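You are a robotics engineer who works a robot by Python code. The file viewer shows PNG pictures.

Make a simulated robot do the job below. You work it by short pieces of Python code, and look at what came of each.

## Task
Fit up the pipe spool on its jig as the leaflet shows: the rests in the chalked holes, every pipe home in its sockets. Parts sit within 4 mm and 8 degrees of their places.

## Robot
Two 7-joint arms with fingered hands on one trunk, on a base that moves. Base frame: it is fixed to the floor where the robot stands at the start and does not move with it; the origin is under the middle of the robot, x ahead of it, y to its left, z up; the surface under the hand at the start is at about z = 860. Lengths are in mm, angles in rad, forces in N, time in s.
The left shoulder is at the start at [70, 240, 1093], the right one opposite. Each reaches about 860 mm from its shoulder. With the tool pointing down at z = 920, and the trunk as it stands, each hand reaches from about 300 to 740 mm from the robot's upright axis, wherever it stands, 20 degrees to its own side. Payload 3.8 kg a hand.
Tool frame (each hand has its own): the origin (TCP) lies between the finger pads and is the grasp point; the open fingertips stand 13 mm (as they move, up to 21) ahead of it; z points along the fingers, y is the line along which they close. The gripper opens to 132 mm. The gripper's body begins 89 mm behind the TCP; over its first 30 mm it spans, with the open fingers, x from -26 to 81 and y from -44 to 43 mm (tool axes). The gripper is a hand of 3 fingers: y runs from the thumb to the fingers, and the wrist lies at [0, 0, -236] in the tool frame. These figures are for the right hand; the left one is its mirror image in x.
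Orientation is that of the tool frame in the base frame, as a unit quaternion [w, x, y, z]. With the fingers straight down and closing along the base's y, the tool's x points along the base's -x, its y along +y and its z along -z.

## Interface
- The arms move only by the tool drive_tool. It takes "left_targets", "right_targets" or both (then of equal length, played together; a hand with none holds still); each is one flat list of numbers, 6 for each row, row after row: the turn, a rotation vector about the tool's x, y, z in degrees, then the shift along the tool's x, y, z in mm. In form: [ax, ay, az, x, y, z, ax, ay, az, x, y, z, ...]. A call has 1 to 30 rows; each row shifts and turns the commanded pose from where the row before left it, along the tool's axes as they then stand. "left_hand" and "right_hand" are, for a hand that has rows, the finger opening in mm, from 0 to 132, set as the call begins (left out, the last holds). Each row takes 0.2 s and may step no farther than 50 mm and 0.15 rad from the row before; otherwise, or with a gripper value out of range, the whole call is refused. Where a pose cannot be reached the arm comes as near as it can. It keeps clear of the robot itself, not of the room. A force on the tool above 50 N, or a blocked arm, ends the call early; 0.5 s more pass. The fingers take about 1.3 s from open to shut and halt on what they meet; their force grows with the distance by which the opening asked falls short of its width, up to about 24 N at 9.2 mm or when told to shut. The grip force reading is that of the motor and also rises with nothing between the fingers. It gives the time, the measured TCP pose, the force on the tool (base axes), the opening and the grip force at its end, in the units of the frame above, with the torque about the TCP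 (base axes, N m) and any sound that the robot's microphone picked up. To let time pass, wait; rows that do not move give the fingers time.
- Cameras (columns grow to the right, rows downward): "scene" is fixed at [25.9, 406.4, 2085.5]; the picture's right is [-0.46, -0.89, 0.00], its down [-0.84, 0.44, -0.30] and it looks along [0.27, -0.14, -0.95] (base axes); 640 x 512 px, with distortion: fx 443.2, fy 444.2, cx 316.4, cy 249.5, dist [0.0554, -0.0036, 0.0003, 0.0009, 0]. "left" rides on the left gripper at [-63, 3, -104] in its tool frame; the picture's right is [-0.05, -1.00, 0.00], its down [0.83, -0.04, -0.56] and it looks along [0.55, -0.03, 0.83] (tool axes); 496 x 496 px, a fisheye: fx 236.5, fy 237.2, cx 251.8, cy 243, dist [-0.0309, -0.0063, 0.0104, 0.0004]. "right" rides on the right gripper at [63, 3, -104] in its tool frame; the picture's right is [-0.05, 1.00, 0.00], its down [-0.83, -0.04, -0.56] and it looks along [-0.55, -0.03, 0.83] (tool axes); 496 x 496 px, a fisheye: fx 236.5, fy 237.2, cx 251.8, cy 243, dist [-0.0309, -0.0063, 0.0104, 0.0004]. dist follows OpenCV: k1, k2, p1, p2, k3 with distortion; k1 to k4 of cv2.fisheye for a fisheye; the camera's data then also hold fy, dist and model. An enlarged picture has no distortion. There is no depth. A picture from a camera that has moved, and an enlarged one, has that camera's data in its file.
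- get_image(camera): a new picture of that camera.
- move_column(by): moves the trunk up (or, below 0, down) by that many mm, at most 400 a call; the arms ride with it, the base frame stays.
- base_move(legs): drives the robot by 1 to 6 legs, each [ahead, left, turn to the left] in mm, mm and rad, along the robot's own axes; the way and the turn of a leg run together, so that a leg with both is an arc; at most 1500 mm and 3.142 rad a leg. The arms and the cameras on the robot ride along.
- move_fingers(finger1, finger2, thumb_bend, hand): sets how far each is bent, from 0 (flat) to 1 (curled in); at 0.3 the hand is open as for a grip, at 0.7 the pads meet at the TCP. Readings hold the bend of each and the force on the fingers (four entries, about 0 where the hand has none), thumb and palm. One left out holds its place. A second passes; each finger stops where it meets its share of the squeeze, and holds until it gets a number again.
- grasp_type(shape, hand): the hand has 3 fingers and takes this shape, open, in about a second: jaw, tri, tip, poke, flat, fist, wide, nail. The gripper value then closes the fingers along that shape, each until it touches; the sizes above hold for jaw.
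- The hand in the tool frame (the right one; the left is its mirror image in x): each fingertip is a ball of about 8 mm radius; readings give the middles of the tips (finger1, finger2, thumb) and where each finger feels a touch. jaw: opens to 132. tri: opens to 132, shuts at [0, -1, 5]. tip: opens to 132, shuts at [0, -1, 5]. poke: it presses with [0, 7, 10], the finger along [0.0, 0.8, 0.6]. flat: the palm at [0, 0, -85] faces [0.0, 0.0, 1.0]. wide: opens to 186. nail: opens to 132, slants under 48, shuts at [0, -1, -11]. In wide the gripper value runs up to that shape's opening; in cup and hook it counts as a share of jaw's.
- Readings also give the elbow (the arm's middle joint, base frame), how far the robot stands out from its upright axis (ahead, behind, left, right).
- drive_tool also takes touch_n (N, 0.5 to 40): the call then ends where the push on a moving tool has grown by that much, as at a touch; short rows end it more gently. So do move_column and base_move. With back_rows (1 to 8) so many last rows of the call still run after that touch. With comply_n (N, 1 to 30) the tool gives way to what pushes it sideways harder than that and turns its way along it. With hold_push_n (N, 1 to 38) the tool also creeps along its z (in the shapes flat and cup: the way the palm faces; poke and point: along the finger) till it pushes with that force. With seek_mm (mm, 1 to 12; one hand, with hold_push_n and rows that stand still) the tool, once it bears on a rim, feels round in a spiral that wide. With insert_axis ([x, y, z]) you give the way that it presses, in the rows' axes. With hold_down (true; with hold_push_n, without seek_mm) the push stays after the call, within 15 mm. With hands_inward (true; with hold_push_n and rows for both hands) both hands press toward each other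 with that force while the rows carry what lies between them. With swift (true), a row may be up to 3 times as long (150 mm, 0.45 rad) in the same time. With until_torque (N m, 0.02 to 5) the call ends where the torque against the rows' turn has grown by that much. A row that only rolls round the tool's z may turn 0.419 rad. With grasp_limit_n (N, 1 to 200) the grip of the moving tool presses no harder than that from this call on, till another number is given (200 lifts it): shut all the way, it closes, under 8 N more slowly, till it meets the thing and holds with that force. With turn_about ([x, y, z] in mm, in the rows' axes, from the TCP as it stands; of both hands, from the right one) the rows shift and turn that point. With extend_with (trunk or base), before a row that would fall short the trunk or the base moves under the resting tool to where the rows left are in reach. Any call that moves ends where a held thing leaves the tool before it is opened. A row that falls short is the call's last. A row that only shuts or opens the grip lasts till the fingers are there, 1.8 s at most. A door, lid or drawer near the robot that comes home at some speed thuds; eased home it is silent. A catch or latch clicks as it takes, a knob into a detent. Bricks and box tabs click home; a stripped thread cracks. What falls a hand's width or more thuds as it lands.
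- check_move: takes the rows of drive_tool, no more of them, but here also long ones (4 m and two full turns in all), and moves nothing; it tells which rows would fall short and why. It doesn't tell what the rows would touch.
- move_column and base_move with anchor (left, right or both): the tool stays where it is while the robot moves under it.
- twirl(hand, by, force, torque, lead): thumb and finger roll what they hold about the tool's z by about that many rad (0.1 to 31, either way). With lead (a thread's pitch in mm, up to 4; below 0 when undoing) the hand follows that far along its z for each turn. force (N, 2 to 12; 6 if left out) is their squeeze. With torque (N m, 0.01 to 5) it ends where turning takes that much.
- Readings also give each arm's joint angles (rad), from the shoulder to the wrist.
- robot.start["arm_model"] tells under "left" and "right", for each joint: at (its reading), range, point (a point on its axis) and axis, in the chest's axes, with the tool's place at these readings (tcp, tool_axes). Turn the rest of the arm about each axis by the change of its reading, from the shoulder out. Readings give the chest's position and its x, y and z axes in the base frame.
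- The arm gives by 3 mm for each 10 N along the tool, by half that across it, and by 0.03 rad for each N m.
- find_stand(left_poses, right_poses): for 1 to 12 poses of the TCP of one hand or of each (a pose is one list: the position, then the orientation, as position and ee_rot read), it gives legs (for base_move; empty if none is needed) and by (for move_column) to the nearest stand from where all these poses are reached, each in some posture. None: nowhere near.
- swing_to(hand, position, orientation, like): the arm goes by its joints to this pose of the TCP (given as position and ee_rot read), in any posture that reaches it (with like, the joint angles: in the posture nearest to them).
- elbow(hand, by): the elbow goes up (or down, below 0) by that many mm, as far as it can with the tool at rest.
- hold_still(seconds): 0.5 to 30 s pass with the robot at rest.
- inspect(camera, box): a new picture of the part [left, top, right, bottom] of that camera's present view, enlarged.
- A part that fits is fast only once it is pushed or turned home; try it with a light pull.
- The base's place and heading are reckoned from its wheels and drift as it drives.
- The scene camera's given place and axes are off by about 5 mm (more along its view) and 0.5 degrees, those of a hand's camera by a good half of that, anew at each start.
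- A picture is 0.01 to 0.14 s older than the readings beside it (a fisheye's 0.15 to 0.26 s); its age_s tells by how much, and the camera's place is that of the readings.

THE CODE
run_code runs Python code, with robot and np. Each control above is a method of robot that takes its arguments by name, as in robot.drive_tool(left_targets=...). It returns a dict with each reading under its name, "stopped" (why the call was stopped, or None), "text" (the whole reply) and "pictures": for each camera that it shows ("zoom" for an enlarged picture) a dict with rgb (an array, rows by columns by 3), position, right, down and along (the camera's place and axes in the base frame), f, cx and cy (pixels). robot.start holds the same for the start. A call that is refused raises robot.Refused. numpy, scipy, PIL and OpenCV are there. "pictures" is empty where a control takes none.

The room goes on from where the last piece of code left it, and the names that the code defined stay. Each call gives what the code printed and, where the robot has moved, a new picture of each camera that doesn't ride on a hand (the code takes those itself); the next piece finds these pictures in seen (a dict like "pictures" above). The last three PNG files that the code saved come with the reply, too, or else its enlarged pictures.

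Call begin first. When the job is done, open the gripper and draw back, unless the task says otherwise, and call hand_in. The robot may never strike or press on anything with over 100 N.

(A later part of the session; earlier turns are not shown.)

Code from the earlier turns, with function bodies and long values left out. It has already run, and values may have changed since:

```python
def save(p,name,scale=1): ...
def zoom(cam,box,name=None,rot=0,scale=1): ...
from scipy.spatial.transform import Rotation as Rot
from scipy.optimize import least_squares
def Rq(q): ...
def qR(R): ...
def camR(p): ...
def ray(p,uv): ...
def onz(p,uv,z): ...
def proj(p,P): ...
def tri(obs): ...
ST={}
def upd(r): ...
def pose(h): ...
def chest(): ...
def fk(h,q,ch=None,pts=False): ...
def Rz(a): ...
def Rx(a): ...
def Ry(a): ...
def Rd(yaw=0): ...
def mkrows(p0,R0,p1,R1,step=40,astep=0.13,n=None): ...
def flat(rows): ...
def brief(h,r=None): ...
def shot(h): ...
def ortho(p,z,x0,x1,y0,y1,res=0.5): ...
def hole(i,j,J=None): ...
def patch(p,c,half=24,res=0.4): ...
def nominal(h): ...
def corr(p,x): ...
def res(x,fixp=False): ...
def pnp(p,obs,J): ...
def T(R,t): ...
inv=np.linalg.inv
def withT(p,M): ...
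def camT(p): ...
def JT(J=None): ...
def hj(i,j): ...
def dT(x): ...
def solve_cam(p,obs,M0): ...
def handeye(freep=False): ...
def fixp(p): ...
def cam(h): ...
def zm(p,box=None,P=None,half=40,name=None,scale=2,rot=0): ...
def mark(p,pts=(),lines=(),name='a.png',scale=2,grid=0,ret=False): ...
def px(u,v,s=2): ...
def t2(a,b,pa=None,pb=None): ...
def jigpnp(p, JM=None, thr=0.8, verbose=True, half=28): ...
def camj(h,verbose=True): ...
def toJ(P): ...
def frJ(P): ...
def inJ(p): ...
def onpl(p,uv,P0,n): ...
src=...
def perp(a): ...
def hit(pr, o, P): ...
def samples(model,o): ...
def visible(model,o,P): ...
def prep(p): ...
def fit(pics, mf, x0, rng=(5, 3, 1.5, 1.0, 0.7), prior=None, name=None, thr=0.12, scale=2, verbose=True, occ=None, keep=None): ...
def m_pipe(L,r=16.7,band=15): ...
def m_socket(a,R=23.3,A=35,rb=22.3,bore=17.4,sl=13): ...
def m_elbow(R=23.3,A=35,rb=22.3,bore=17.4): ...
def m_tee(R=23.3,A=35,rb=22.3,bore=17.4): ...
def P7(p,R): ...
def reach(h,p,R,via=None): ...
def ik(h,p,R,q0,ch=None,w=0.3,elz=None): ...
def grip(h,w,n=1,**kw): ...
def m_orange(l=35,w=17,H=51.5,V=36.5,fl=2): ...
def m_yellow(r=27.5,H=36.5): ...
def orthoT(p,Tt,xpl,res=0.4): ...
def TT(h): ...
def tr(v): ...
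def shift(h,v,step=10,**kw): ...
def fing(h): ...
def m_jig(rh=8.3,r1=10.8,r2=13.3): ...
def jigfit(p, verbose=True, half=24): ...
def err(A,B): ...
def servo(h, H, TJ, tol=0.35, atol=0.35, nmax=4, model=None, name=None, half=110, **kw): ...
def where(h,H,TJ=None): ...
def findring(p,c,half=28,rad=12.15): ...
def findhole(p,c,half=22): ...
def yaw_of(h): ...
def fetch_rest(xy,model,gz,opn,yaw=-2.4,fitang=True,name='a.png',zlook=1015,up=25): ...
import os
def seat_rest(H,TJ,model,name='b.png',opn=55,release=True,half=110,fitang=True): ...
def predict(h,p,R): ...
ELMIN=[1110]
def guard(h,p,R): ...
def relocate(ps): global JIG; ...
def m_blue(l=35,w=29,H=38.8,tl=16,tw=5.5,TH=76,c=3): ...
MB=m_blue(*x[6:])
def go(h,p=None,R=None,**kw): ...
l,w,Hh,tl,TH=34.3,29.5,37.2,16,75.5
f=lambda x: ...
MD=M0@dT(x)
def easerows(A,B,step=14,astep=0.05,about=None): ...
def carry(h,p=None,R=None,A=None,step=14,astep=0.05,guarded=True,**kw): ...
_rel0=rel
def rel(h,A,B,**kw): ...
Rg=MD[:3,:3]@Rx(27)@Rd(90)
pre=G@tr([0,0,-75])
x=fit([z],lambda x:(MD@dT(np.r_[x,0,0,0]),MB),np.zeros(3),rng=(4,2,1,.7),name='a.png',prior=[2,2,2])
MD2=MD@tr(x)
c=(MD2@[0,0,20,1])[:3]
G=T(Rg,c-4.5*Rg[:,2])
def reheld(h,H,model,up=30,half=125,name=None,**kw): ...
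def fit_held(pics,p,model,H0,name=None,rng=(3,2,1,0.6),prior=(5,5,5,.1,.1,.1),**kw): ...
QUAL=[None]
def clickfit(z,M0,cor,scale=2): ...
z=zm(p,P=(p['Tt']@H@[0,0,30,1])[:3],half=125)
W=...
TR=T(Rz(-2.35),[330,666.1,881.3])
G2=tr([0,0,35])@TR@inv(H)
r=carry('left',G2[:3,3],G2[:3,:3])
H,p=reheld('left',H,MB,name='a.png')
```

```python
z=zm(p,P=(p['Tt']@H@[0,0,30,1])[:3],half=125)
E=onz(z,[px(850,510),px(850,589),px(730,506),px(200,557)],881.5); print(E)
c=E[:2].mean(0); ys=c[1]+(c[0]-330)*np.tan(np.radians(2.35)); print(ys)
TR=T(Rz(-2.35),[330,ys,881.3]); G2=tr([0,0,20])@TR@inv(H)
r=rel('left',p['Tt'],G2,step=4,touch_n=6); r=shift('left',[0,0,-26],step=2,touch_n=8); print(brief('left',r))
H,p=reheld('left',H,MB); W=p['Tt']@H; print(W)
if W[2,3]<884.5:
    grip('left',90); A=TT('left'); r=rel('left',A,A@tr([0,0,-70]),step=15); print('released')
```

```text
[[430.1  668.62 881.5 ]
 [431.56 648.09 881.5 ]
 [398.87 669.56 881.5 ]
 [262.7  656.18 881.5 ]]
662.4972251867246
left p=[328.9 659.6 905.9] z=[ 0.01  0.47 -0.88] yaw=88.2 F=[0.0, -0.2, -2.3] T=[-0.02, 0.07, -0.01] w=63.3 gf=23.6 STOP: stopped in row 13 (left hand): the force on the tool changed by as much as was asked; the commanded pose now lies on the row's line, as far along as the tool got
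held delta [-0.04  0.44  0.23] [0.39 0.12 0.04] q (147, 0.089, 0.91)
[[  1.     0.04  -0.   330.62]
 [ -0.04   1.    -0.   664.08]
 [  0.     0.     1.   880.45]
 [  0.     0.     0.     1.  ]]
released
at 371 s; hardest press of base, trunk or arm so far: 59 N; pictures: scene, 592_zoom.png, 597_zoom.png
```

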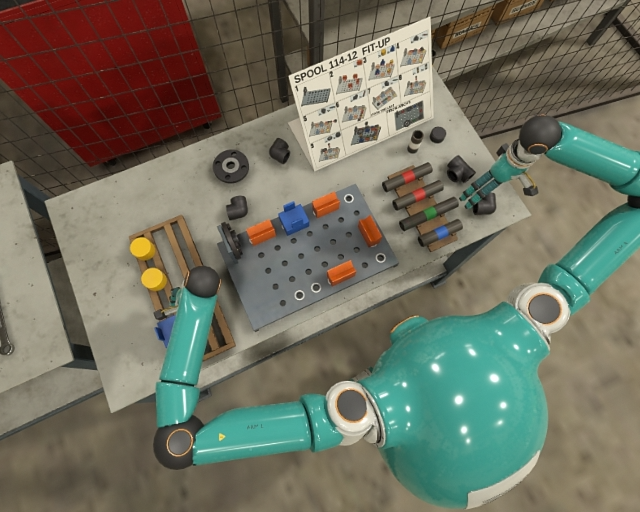

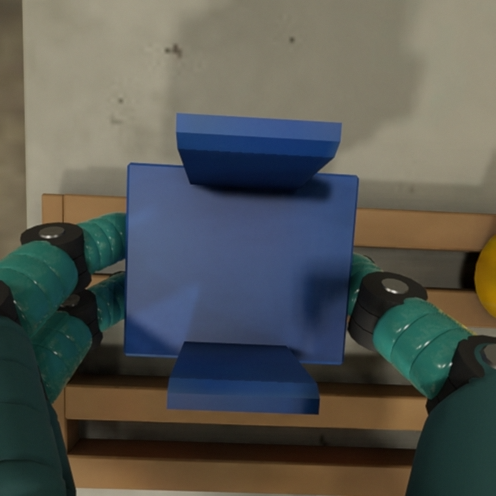

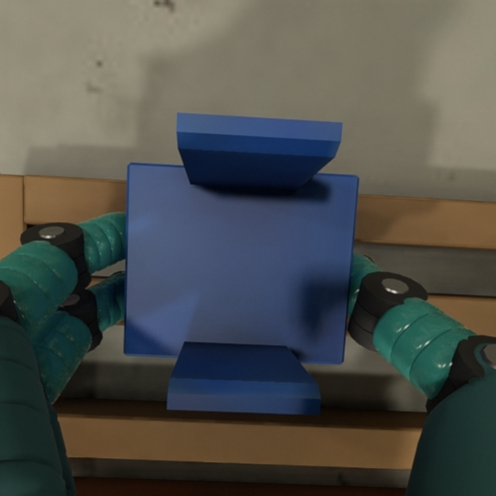

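```python
def fetch_rest(xy,model,gz,opn,yaw=-2.4,fitang=True,name='a.png',zlook=1015,up=25,lift=55):
    h='left'
    r=go(h,[xy[0],xy[1],zlook],Rd(yaw),hand=opn)
    p=cam(h); z=zm(p,P=[xy[0],xy[1],915],half=85)
    O=fit([z],lambda x:(T(Rz(x[3]),x[:3]),model),[xy[0],xy[1],881.3,-2.4],rng=(5,3,1.5,0.7),name=name,prior=[9,9,0.5,9 if fitang else 0.01])
    if np.hypot(O[0]-xy[0],O[1]-xy[1])>6 or abs(O[2]-881.3)>3: raise RuntimeError('odd fit')
    G=T(Rd(O[3]-(-2.4)+yaw),[O[0],O[1],O[2]+gz])
    r=rel(h,p['Tt'],tr([0,0,50])@G); r=rel(h,tr([0,0,50])@G,G,step=10,touch_n=6); print(brief(h,r))
    if r['stopped']: raise RuntimeError('touched')
    r=grip(h,0); print(fing(h))
    r=carry(h,pose(h)[0]+[0,0,lift],step=6); print(brief(h,r))
    H0=inv(G)@T(Rz(O[3]),O[:3])
    return reheld(h,H0,model,up=up,half=120,name=name,prior=(5,5,3,.1,.1,.1 if fitang else 1e-4))[0]
def seat_rest(H,TJ,model,name='b.png',opn=55,release=True,half=110,fitang=True,zc=None):
    h='left'; G=JT()@TJ@inv(H); pri=(5,5,5,.05,.05,.05 if fitang else 1e-4)
    r=carry(h,[G[0,3],G[1,3],pose(h)[0][2] if zc is None else zc],G[:3,:3])
    H,p=reheld(h,H,model,up=25,half=half,rng=(4,3,2,1,.6),prior=pri); G=JT()@TJ@inv(H)
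    r=carry(h,G[:3,3]+[0,0,28],G[:3,:3],step=5,touch_n=6)
    if r['stopped']: raise RuntimeError('touched')
    p,Jp,H=servo(h,H,tr([0,0,21])@TJ,tol=0.6,atol=0.5,nmax=3)
    r=shift(h,[0,0,-28],step=2,touch_n=8); print(brief(h,r)[:150])
    p,Jp,W=where(h,H,TJ)
    z=zm(p,P=(Jp@W)[:3,3]+[0,0,25],half=half); H=fit_held([z],p,model,H,name=name,prior=pri); W=inv(Jp)@p['Tt']@H; print('final',*err(W,TJ))
    if abs(W[2,3])<2.5 and release and r['stopped']:
        grip(h,opn); shift(h,[0,0,50],step=15); shift(h,[0,0,1050-pose(h)[0][2]],step=40); print('released'); return True
    print('NOT released'); return False
r=go('left',[330,650,1025],Rd(40))
H=fetch_rest([330.5,664],MB,31,78,zlook=1025,up=35)
r=carry('left',[295,480,pose('left')[0][2]],Rd(-45)); H,p=reheld('left',H,MB)
seat_rest(H,T(Rz(-90),[-200,-75,0]),MB,opn=80,half=125); print(ST['left_elbow'])
os.remove('a.png')
```

```text
fit [329.01, 664.24, 880.53, -2.17] n [187] med 0.13 in 0.83
left p=[329.2 664.4 911.9] z=[ 0.  0. -1.] yaw=-2.1 F=[0.8, 0.2, -0.1] T=[-0.02, 0.02, -0.01] w=76.9 gf=0.1
w=53.2 gf=24.0 ff=[10.8, 10.8, 0.0, 0.0, 21.9, 0.0] tips=[[-11.6, 35.4, 4.8], [12.8, 34.2, 4.4], [-0.2, -35.2, 3.9]]
left p=[330.1 665.8 965.4] z=[-0.  0. -1.] yaw=-1.9 F=[0.5, -0.3, -4.5] T=[0.03, -0.03, 0.01] w=53.1 gf=24.2
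held delta [ 0.28 -0.58  0.34] [-0.43  0.55 -0.07] q (174, 0.077, 0.84)
held delta [-0.18 -0.13 -0.17] [-0.23  0.48  0.05] q (176, 0.109, 0.88)
held delta [ 0.61  0.7  -0.35] [ 0.63 -0.58  0.09] q (169, 0.064, 0.85)
jig n 7 res 0.07 d at tcp [0.25 2.42 1.34]
 err [0.29 1.87 9.37] [-0.41  0.05 -0.54]
 err [-0.51 -0.41  0.64] [0.23 0.14 0.09]
 err [ 0.01  0.71 -0.73] [0.18 0.13 0.09]
 err [ 0.23 -0.56  0.45] [-0.53 -0.06  0.07]
left p=[265.1 303.4 923.5] z=[ 0.   -0.01 -1.  ] yaw=-92.1 F=[0.5, 2.4, -1.9] T=[0.0, -0.01, 0.04] w=53.1 gf=23.7 STOP: stopped in row 13 (left hand):
 at [ 0.42 -0.27  1.5 ] [-0.45 -0.03  0.17] F [1.01, 2.63, -2.65] T [0.03, -0.01, -0.01]
held delta [-0.63 -0.44  0.38] [-0.46  0.53 -0.11] q (185, 0.085, 0.84)
final [-0.03  0.36  1.87] [0.08 0.44 0.06]
released
[186.6, 581.5, 1201.6]
at 406 s; hardest press of base, trunk or arm so far: 59 N; pictures: scene, b.png
```

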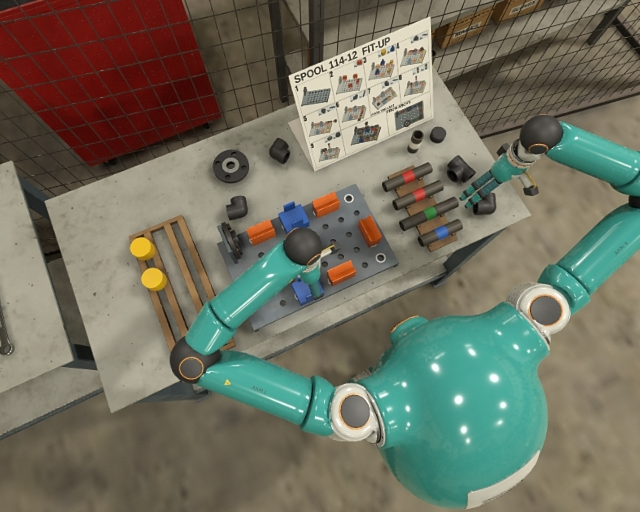

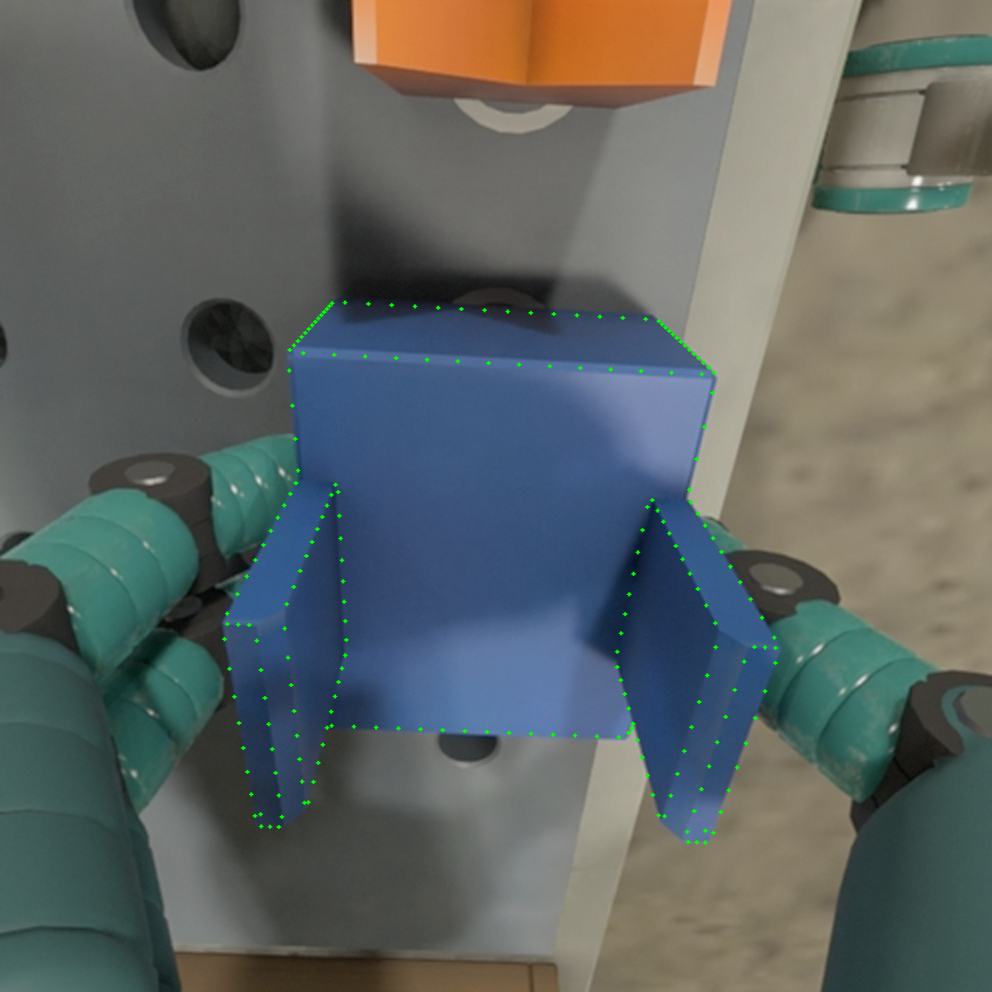

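```python
r=go('left',[300,230,1060],Rd(-45))
r=upd(robot.base_move(legs=[[80,90,0]])); print(r['stopped'],ST['robot x, y, heading'])
ps=[]
r=go('left',[400,220,1070],Rd(-45)); ps.append(cam('left'))
r=go('left',[420,280,1070],Rd(0)); ps.append(cam('left'))
r=go('left',[400,330,1070],Rd(20)); ps.append(cam('left'))
relocate(ps)
r=go('left',[400,480,1070],Rd(0)); r=go('left',[470,590,1020],Rd(-60)); p1=cam('left'); z1=zm(p1,P=[510,658,905],half=85)
r=go('left',[470,660,1000],Rd(0)); p2=cam('left'); z2=zm(p2,P=[490,658,905],half=75)
def m_yellow(r=27.5,H=38.8,c=1.0): return [('cyl',[0,0,0],[0,0,H-c],r,{'n':16}),('circ',[0,0,H],[0,0,1],r-c)]
x=fit([z1,z2],lambda x:(T(Rz(0),x[:3]),m_yellow(*x[3:])),[485,659,881.3,27.5,38.5],rng=(4,2,1,0.7),name='a.png',scale=1.5)
```

```text
None [-38.8, 224.7, 0.002]
yaws [-2.42 -2.39 -2.36] sd [0.45 0.65 0.22] JIG [467.9  373.05 892.09  -2.39  50.  ]
fit [485.78, 661.08, 884.29, 27.56, 37.46] n [133, 126] med 0.099 in 0.85
at 422 s; hardest press of base, trunk or arm so far: 59 N; pictures: scene, a.png
```

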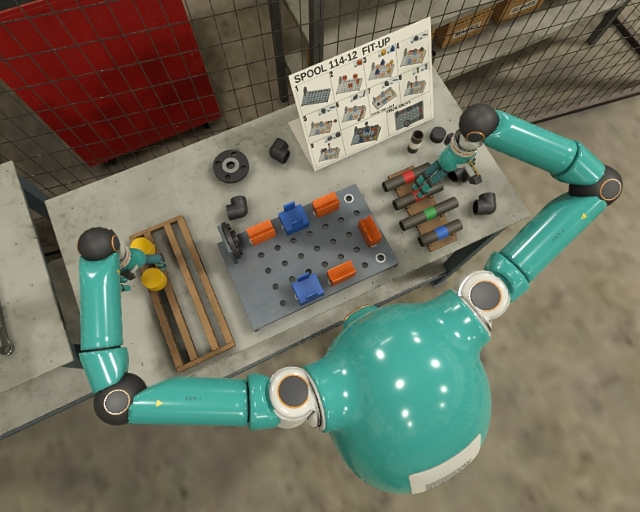

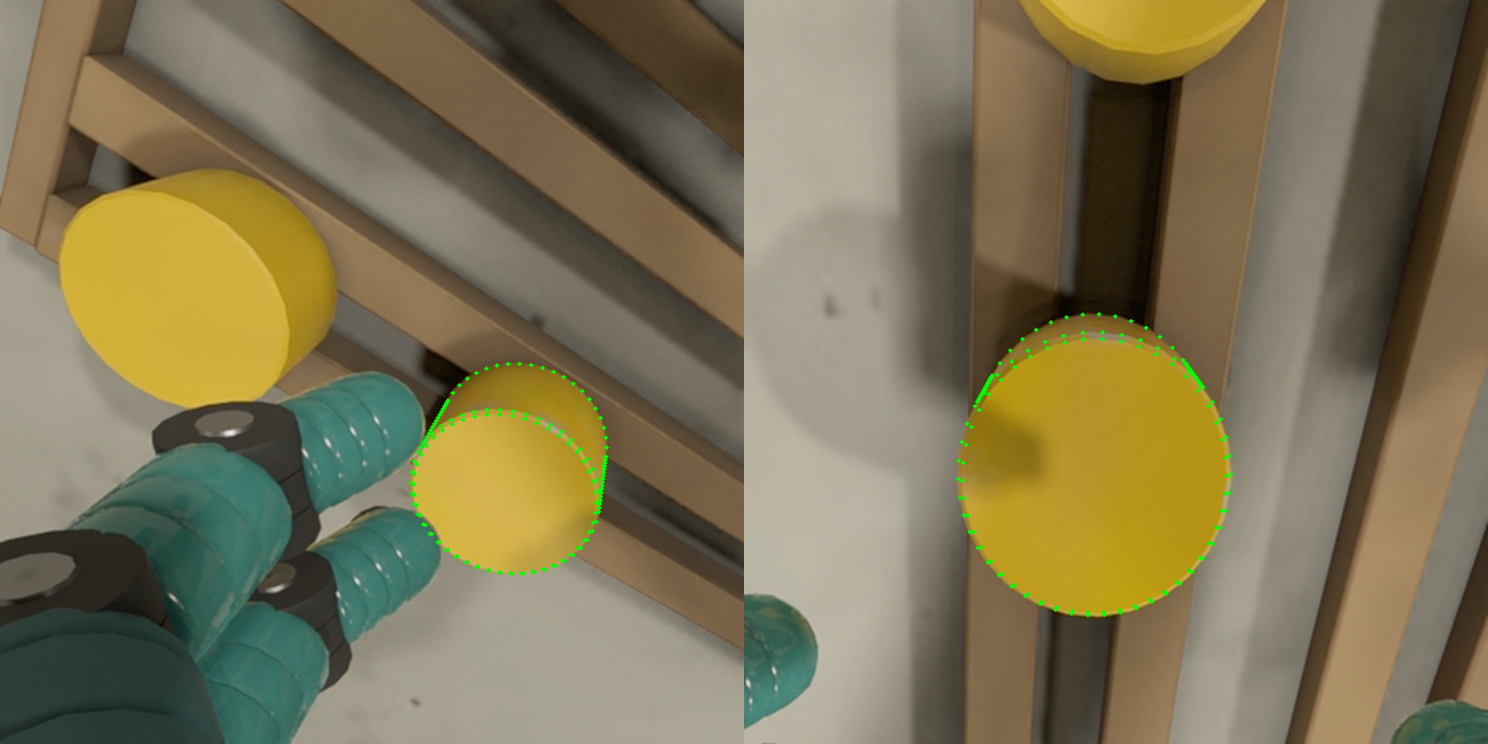

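```python
MY=m_yellow(27.9,38.3)
H=fetch_rest([485.5,661],MY,26,76,fitang=False,zlook=1000,up=30,lift=65)
r=carry('left',[375,580,1000]); r=carry('left',[370,430,1000]); r=carry('left',[365,250,1010],Rd(-20))
r=go('right',[330,-40,1040],Rx(25)@Rd(85)); print(brief('right',r))
H,pl=reheld('left',H,MY,prior=(5,5,3,.1,.1,1e-4)); Jl=jigfit(pl); zl=zm(pl,P=(pl['Tt']@H)[:3,3]+[0,0,25],half=110); ql=withT(zl,inv(Jl)@camT(zl))
pr=cam('right'); Jr=jigfit(pr); W=inv(Jl)@pl['Tt']@H; zr=zm(pr,P=(Jr@W)[:3,3]+[0,0,15],half=42); qr=withT(zr,inv(Jr)@camT(zr))
x=fit([ql,qr],lambda x:(W@dT(x[:6]),m_yellow(*x[6:])),[0,0,0,0,0,0,27.9,38.3],rng=(3,2,1,.6),name='a.png',prior=[3,3,3,.05,.05,1e-4,2,2],scale=1.5)
```

```text
fit [485.06, 662.9, 882.38, -2.4] n [140] med 0.151 in 0.8
left p=[486.4 662.3 907.5] z=[ 0.  0. -1.] yaw=-2.6 F=[0.4, 0.0, 0.3] T=[0.02, -0.01, 0.01] w=75.3 gf=0.1
w=47.6 gf=24.1 ff=[11.0, 11.3, 0.0, 0.0, 22.6, 0.1] tips=[[-12.1, 31.4, 5.4], [13.0, 32.1, 5.4], [0.1, -32.1, 4.5]]
left p=[487.1 661.2 972.4] z=[ 0.  0. -1.] yaw=-2.6 F=[-0.2, -0.6, -2.6] T=[-0.01, 0.02, -0.04] w=47.6 gf=23.9
held delta [-1.19  0.45 -0.85] [-0.43  0.53 -0.  ] q (142, 0.115, 0.87)
right p=[ 328.8  -39.8 1041.1] z=[ 0.    0.42 -0.91] yaw=85.2 F=[-0.2, -0.2, 0.5] T=[0.02, 0.01, 0.02] w=132.1 gf=0.1
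held delta [ 0.47 -0.09  0.47] [ 0.12 -0.75 -0.  ] q (127, 0.074, 0.92)
jig n 11 res 0.11 d at tcp [ 0.01  0.79 -0.86]
jig n 9 res 0.08 d at tcp [-0.62  1.07 -0.8 ]
fit [0.1, -0.07, 0.66, -0.0, -0.0, 0.0, 27.89, 37.85] n [128, 91] med 0.115 in 0.87
at 446 s; hardest press of base, trunk or arm so far: 59 N; pictures: scene, a.png
```

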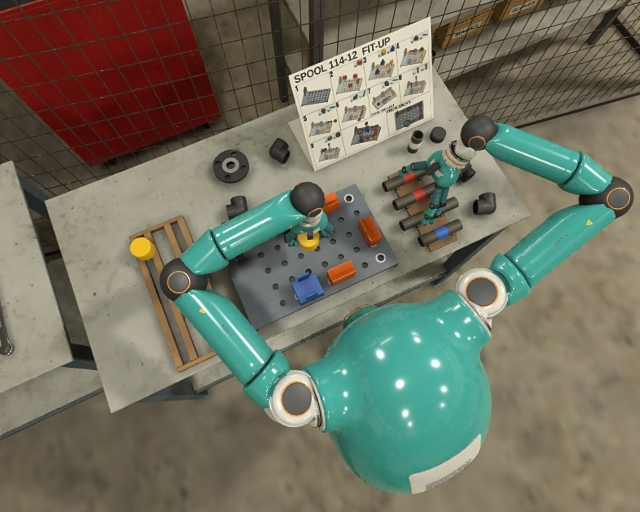

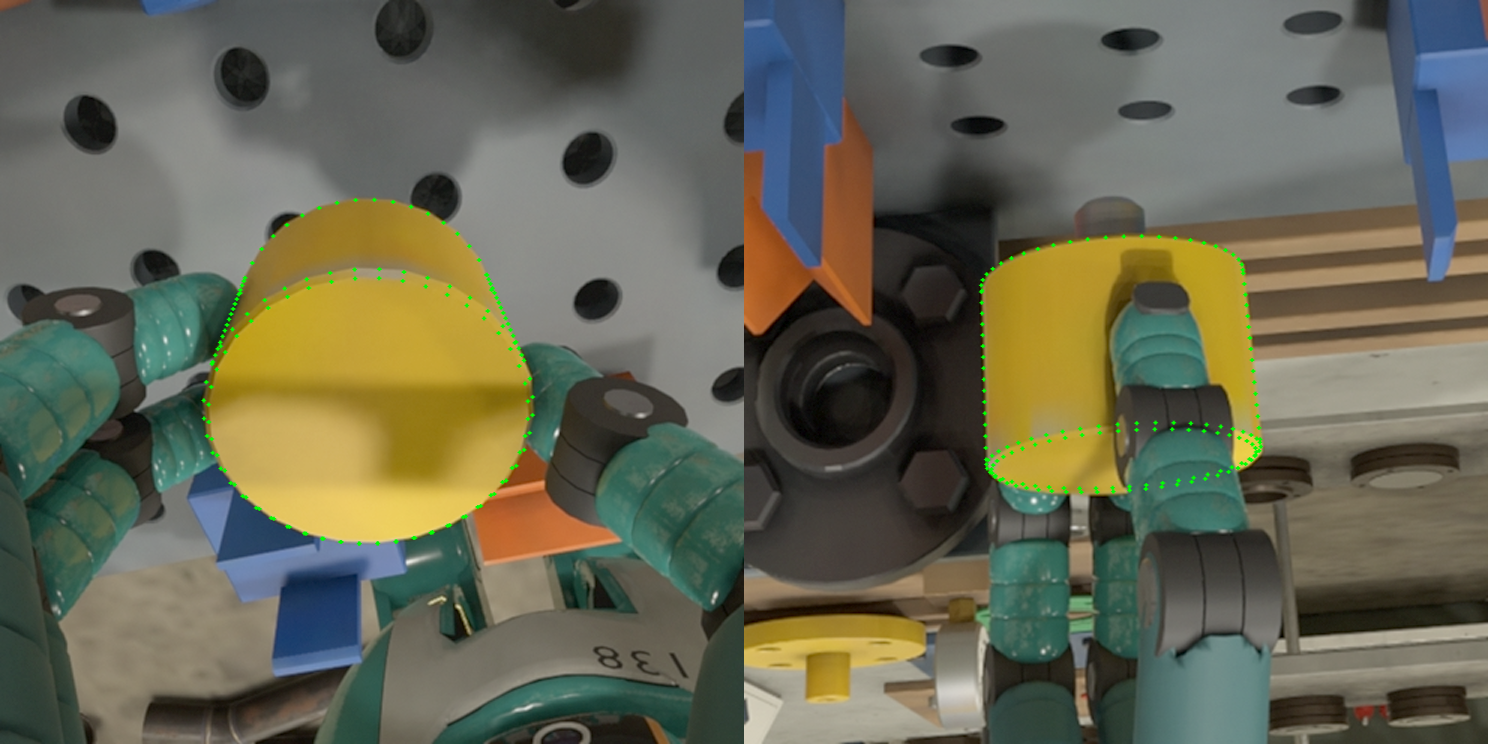

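```python
MY=m_yellow(27.9,38.0); H=H@dT(x[:6])
r=go('right',[280,-230,1070],Rd(0))
r=carry('left',[400,150,1020],Rd(-70))
seat_rest(H,T(Rz(-90),[0,-300,0]),MY,opn=76,half=115,fitang=False); print(ST['left_elbow'],ST['left_joint angles'])
```

```text
held delta [-0.04  0.21 -0.41] [0.38 0.17 0.  ] q (126, 0.083, 0.91)
jig n 4 res 0.06 d at tcp [-0.58 -0.01 -0.9 ]
 err [-0.62 -0.58  6.46] [ 0.11  0.33 -0.15]
 err [-0.24  0.91  0.12] [-0.25 -0.08 -0.13]
 err [-0.2  -0.05 -0.11] [ 0.19  0.13 -0.12]
left p=[456.9  71.8 919.9] z=[ 0.    0.01 -1.  ] yaw=-92.4 F=[0.4, -1.0, -1.9] T=[0.0, -0.05, 0.0] w=47.6 gf=24.1 STOP: stopped in row 14 (left hand):
 at [-0.44  0.2   0.37] [ 0.18  0.07 -0.17] F [0.34, 0.37, -1.43] T [-0.01, -0.02, -0.04]
held delta [ 0.23 -0.09  0.26] [-0.05 -0.21 -0.  ] q (124, 0.077, 0.96)
final [-0.52 -0.03  0.62] [-0.02  0.12 -0.17]
released
[320.8, 328.4, 1208.8] [2.34, 0.185, -1.178, 0.822, -1.405, 1.819, -1.997]
at 470 s; hardest press of base, trunk or arm so far: 59 N; pictures: scene, b.png
```

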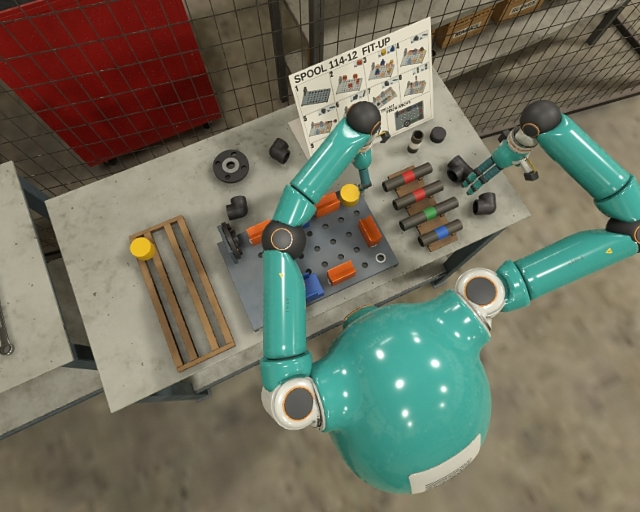

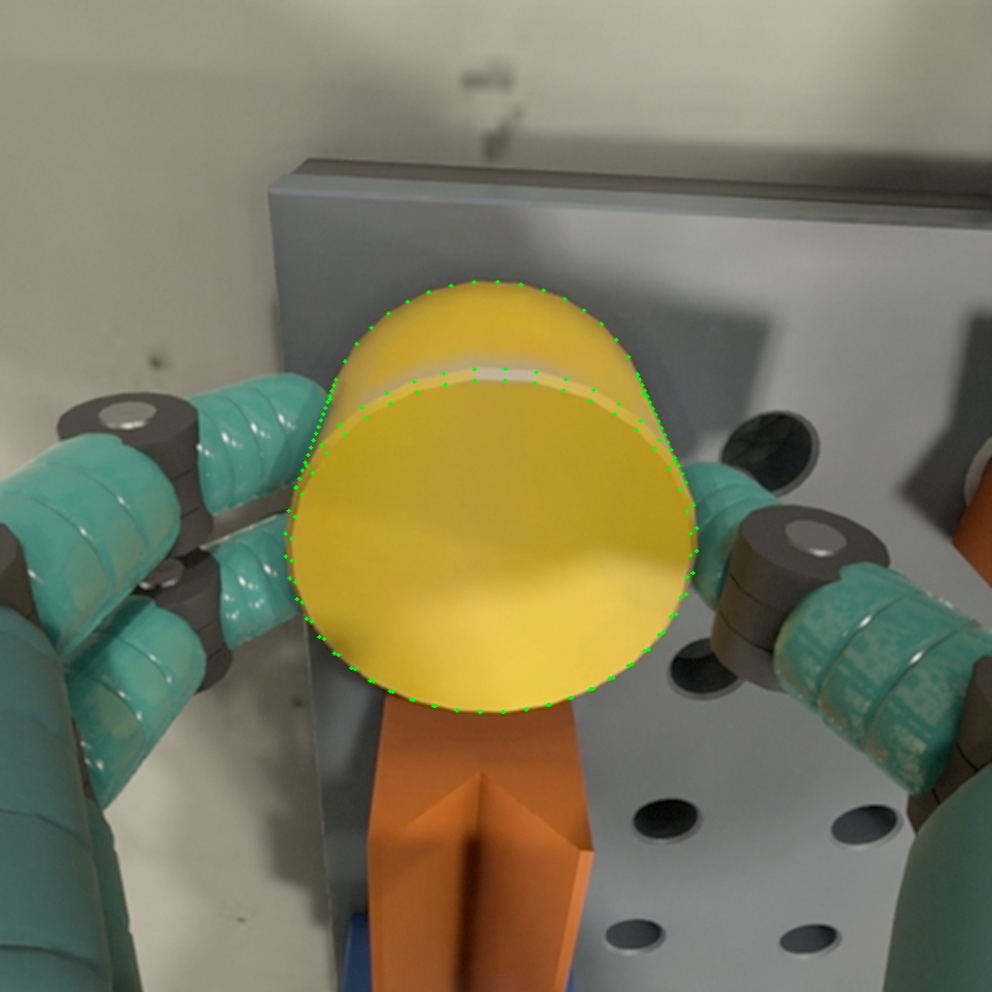

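```python
r=go('left',[390,300,1060],Rd(-20)); r=go('left',[400,500,1060],Rd(0)); r=go('left',[520,620,1020],Rd(0))
H=fetch_rest([580.5,657.5],MY,26,76,fitang=False,zlook=985,up=30,lift=65)
r=carry('left',[375,580,1000]); r=carry('left',[370,430,1000]); r=carry('left',[360,200,1015])
seat_rest(H,T(Rz(0),[-200,-300,0]),MY,opn=76,half=115,fitang=False); print(ST['left_elbow'],ST['left_joint angles'])
os.remove('a.png')
```

```text
fit [581.52, 658.02, 881.81, -2.4] n [145] med 0.088 in 0.86
left p=[580.4 655.6 909.5] z=[-0.  0. -1.] yaw=-2.3 F=[1.1, 0.6, -0.2] T=[-0.01, 0.03, -0.02] w=75.1 gf=0.0
w=47.5 gf=23.8 ff=[11.3, 11.2, 0.1, 0.0, 22.1, 0.1] tips=[[-12.1, 31.7, 5.5], [11.9, 31.7, 4.6], [-0.2, -32.7, 3.2]]
left p=[581.6 656.2 973.3] z=[-0.  0. -1.] yaw=-2.3 F=[0.3, -0.6, -2.7] T=[0.02, 0.01, 0.01] w=47.5 gf=24.2
held delta [-0.3   1.17 -1.22] [-0.39  0.69  0.  ] q (136, 0.11, 0.96)
held delta [ 0.16 -0.12 -0.01] [-0.3   0.19 -0.  ] q (133, 0.084, 0.95)
jig n 4 res 0.07 d at tcp [-0.51  1.26 -1.57]
 err [-0.7   2.31  5.9 ] [ 0.06  0.21 -0.08]
 err [0.15 0.33 0.01] [-0.16 -0.32 -0.15]
left p=[255.8  79.  920. ] z=[ 0.02  0.01 -1.  ] yaw=-2.4 F=[-0.6, 0.1, -2.2] T=[-0.01, 0.03, 0.0] w=47.0 gf=23.5 STOP: stopped in row 14 (left hand):
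 at [ 0.25  0.56 -0.1 ] [-0.17 -0.26 -0.17] F [-0.37, 0.18, -1.39] T [-0.04, 0.03, 0.0]
held delta [ 0.07 -0.17  0.29] [ 0.45  0.19 -0.  ] q (120, 0.073, 0.94)
final [0.31 0.4  0.2 ] [ 0.27 -0.08 -0.17]
released
[318.2, 370.9, 1261.6] [2.471, 0.356, -1.22, 1.642, -1.124, 1.614, 0.255]
at 514 s; hardest press of base, trunk or arm so far: 59 N; pictures: scene, b.png
```

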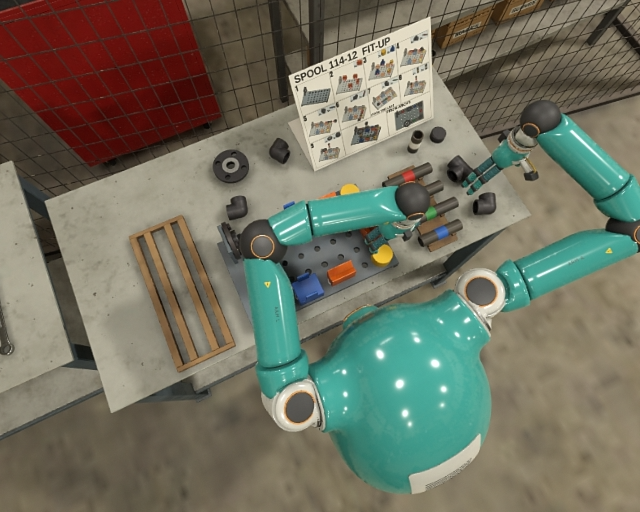

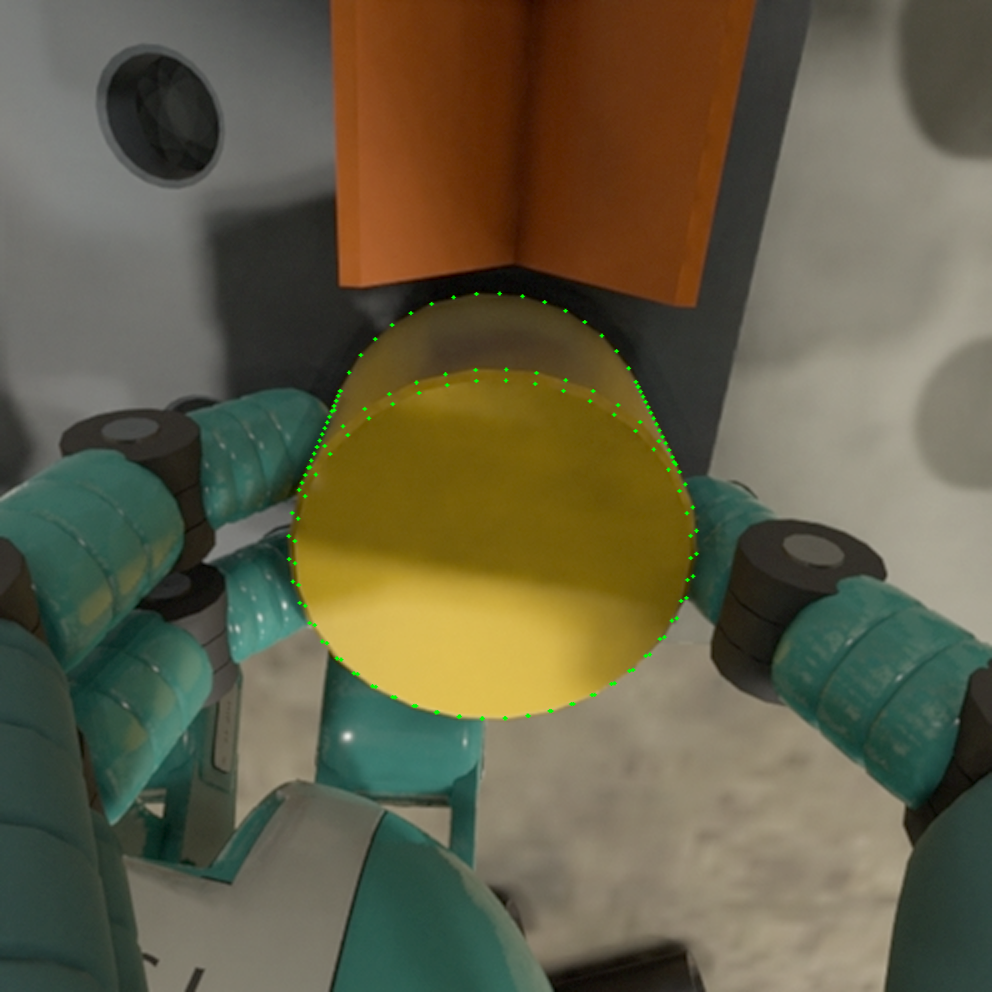

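```python
def viewJ(h,P,half,name=None):
    p=cam(h); Jp=jigfit(p); z=zm(p,P=(Jp@np.r_[P,1])[:3],half=half,name=name); return withT(z,inv(Jp)@camT(z))
r=go('left',[370,250,1050],Rd(-60)); r=go('left',[400,330,1030],Rd(-70))
q1=viewJ('left',[0,45,62],60)
r=go('left',[400,290,1010],Rz(-25)@Rx(25)@Rd(-90)); print(ST['left_elbow'])
q2=viewJ('left',[0,45,62],55)
def m_fl(y0=42,bore=17.4,R=24.5,y1=57,RD=54,y2=71,yb=53):
    return [('cyl',[0,y0,0],[0,y1,0],R,{'c1':0}),('circ',[0,y0,0],[0,1,0],bore),('cyl',[0,y1,0],[0,y2,0],RD)]
x=fit([q1,q2],lambda x:(T(np.eye(3),[x[0],0,x[1]]),m_fl(*x[2:])),[0,62,41,17.4,24.5,55,54,70],rng=(3,2,1,.6),name='a.png',scale=1.5,thr=0.05)
r=go('left',[380,400,1080],Rd(0))
for sh in ('tri','tip','nail','poke','jaw'):
    r=upd(robot.grasp_type(shape=sh,hand='right')); print(sh,ST['right_fingertips'])
    if sh not in('poke','jaw'):
        for w in (60,46):
            grip('right',w); print('  ',w,ST['right_grip_width'],ST['right_fingertips'])
        if sh=='tip': save(cam('right'),'b.png',1.5)
```

```text
jig n 15 res 0.05 d at tcp [ 0.63  0.24 -0.32]
[323.0, 492.1, 1270.6]
jig n 7 res 0.1 d at tcp [-0.24  0.34 -0.16]
fit [-0.53, 62.68, 39.91, 17.0, 24.39, 52.51, 53.68, 63.45] n [66, 202] med 0.096 in 0.87
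tri [[11.9, 73.2, 5.2], [-12.0, 73.6, 5.2], [0.4, -75.4, 3.1]]
   60 59.5 [[12.0, 37.4, 4.9], [-12.6, 36.6, 5.1], [0.2, -38.8, 4.0]]
   46 41.5 [[12.5, 28.9, 5.1], [-11.6, 29.2, 4.7], [-0.3, -28.5, 2.7]]
tip [[12.8, 73.2, 5.8], [-12.0, 71.6, 5.4], [-0.5, -72.9, 4.6]]
   60 58.9 [[11.8, 37.5, 5.5], [-12.1, 37.4, 5.4], [-0.3, -38.8, 3.6]]
   46 43.7 [[11.9, 29.9, 4.7], [-12.1, 30.1, 5.2], [-0.6, -31.6, 3.4]]
nail [[11.5, 72.5, 5.9], [-11.8, 72.3, 6.4], [0.3, -74.2, 4.6]]
   60 60.9 [[12.1, 36.9, -2.0], [-12.4, 37.4, -2.2], [0.0, -37.7, -2.0]]
   46 44.0 [[13.1, 31.1, -10.8], [-11.9, 30.0, -10.2], [-0.4, -31.7, -11.7]]
poke [[12.2, 14.3, -17.2], [-11.1, 15.0, -18.0], [-0.6, 26.0, -13.9]]
jaw [[11.8, 69.4, 6.8], [-12.0, 69.4, 6.0], [-0.5, -71.2, 6.1]]
at 538 s; hardest press of base, trunk or arm so far: 59 N; pictures: scene, a.png, b.png
```

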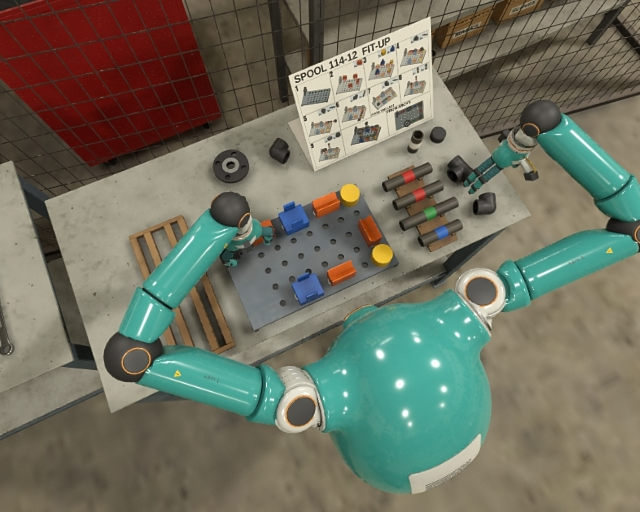

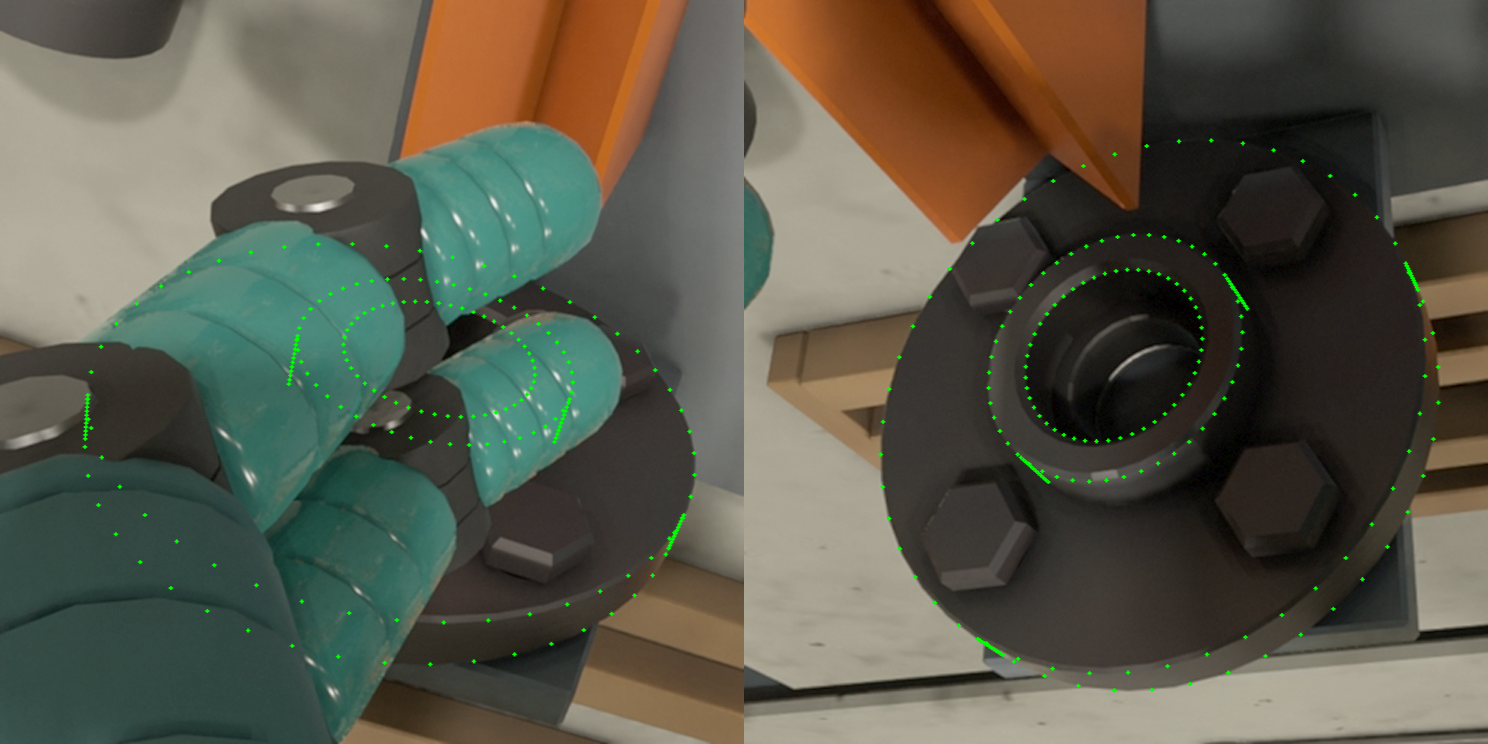

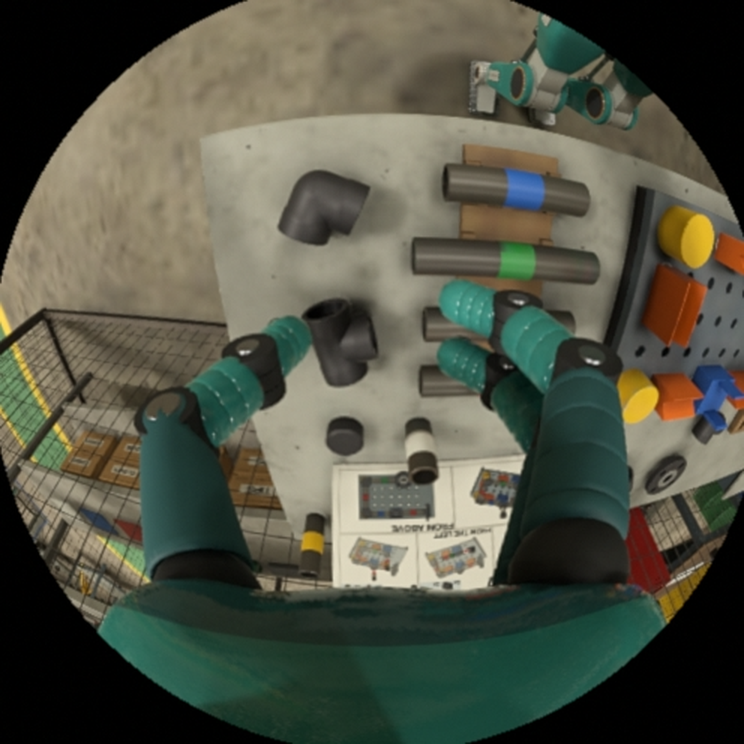

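```python
r=go('left',[360,520,1080],Rd(0))
def m_pipe(L,r=16.7,band=16.5): 
    return [('cyl',[-L/2,0,0],[L/2,0,0],r,{'n':40}),('circ',[-band,0,0],[1,0,0],r),('circ',[band,0,0],[1,0,0],r),('circ',[L/2,0,0],[1,0,0],13.3),('circ',[-L/2,0,0],[1,0,0],13.3)]
r=go('right',[400,-60,1030],Rd(45),hand=100); pa=cam('right'); za=zm(pa,P=[438,-116,883],half=100)
r=go('right',[438,-110,980],Rd(87.6)); print(ST['right_joint angles'],ST['right_elbow'])
p=cam('right'); z=zm(p,P=[438,-116,883],half=125)
x=fit([za,z],lambda x:(T(Rz(x[3]),x[:3]),m_pipe(*x[4:])),[438.3,-116,883,87.6,152.4,16.7,16.5],rng=(4,2,1,.7),name='a.png',scale=1.5)
x=fit([z],lambda x:(T(Rz(x[3]),x[:3]),m_pipe(152.4)),x[:4],rng=(2,1,.7))
```

```text
[1.761, 1.548, -1.058, 1.815, 1.801, -1.714, -2.382] [200.5, -283.8, 1168.3]
fit [439.08, -115.79, 882.03, 87.81, 153.27, 16.62, 16.42] n [177, 174] med 0.228 in 0.56
fit [438.7, -116.33, 883.2, 87.55] n [186] med 0.18 in 0.63
at 544 s; hardest press of base, trunk or arm so far: 59 N; pictures: scene, a.png
```

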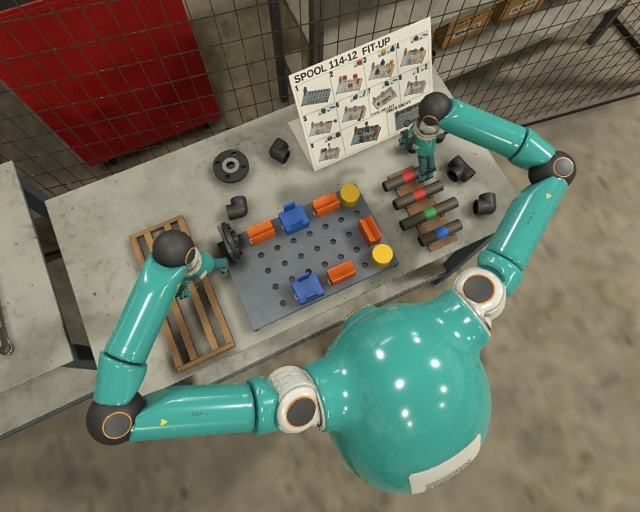

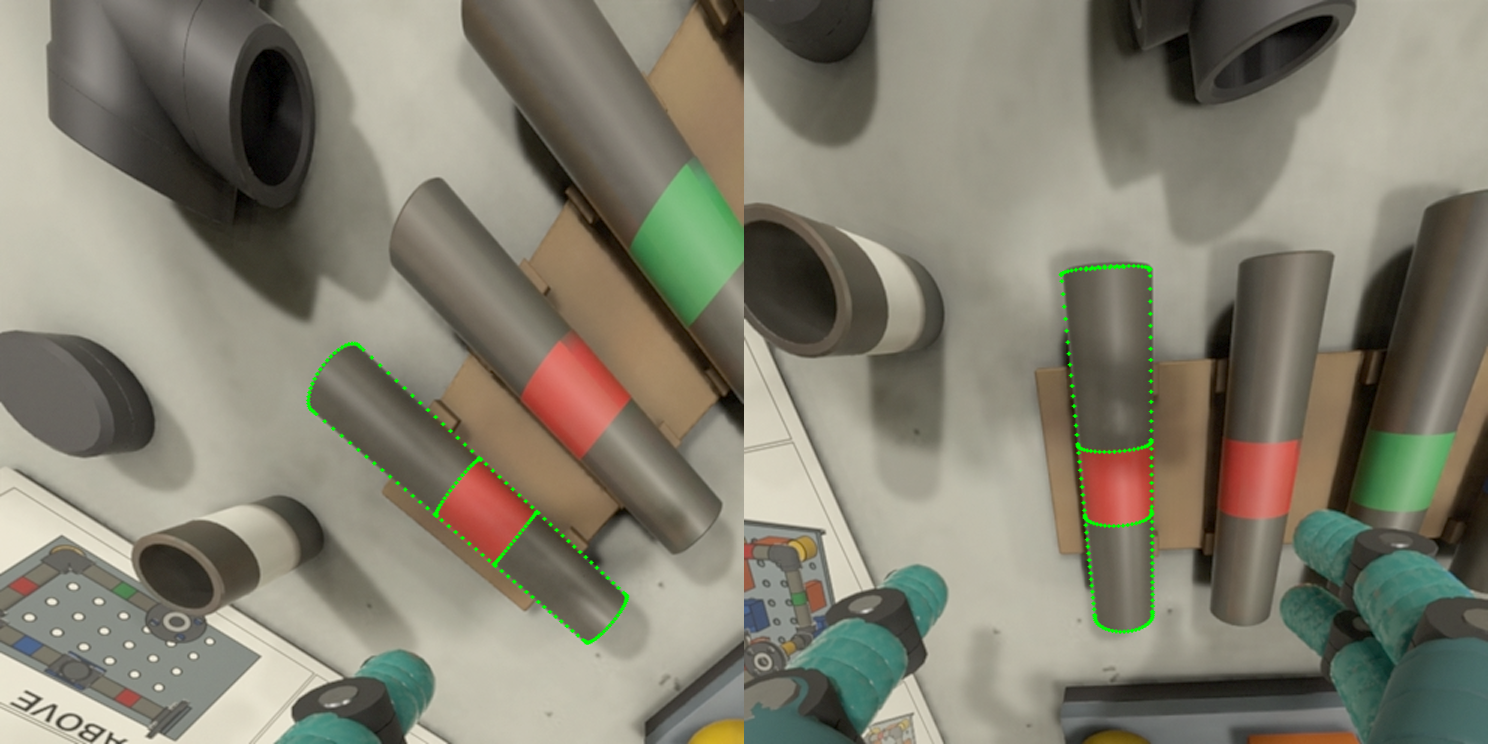

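```python
def fit_pipe_held(h,H,L,name=None,half=150,rng=(3,2,1,.6)):
    p=cam(h); z=zm(p,P=(p['Tt']@H)[:3,3]+H[0,0]*0,half=half)
    return fit_held([z,p],p,m_pipe(L),H,name=name,prior=(4,3,3,1e-4,.06,.06),rng=rng,scale=1.5),p
def pick_pipe(h,O,Tt,L,yaw,lift=50):
    G=T(Rd(yaw),[O[0],O[1],O[2]+3.0]); grip(h,46)
    r=rel(h,Tt,tr([0,0,40])@G,step=15); r=rel(h,tr([0,0,40])@G,G,step=6,touch_n=5); print(brief(h,r))
    if r['stopped']: raise RuntimeError('touched')
    grip(h,0); print(fing(h),ST.get(h+'_touch'))
    r=carry(h,pose(h)[0]+[0,0,lift],step=6); print(brief(h,r))
    return inv(G)@T(Rz(O[3]),O[:3])
LR=153.3
H=pick_pipe('right',x,p['Tt'],LR,x[3])
H,p=fit_pipe_held('right',H,LR,name='a.png'); print(H)
```

```text
right p=[ 439.2 -114.4  886.8] z=[-0.  0. -1.] yaw=87.2 F=[2.0, -0.1, 2.6] T=[0.05, 0.13, -0.02] w=46.4 gf=0.1
w=27.4 gf=24.5 ff=[11.4, 10.3, 0.0, 0.0, 21.7, 0.0] tips=[[11.3, 22.2, 5.1], [-12.0, 22.0, 4.7], [0.1, -21.6, 4.4]] [[11.1, 16.8, 4.5], [-12.3, 17.5, 5.3], [0.7, -16.1, 2.6]]
right p=[ 438.  -115.6  935.4] z=[ 0. -0. -1.] yaw=87.2 F=[0.0, 0.8, -2.2] T=[0.01, -0.01, 0.0] w=27.1 gf=24.1
held delta [-0.8   0.63  1.34] [-0.   -0.13  0.34] q (318, 0.181, 0.72)
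[[-1.    0.01  0.    0.8 ]
 [ 0.01  1.   -0.    0.63]
 [-0.    0.   -1.    1.66]
 [ 0.    0.    0.    1.  ]]
at 554 s; hardest press of base, trunk or arm so far: 59 N; pictures: scene, a.png
```

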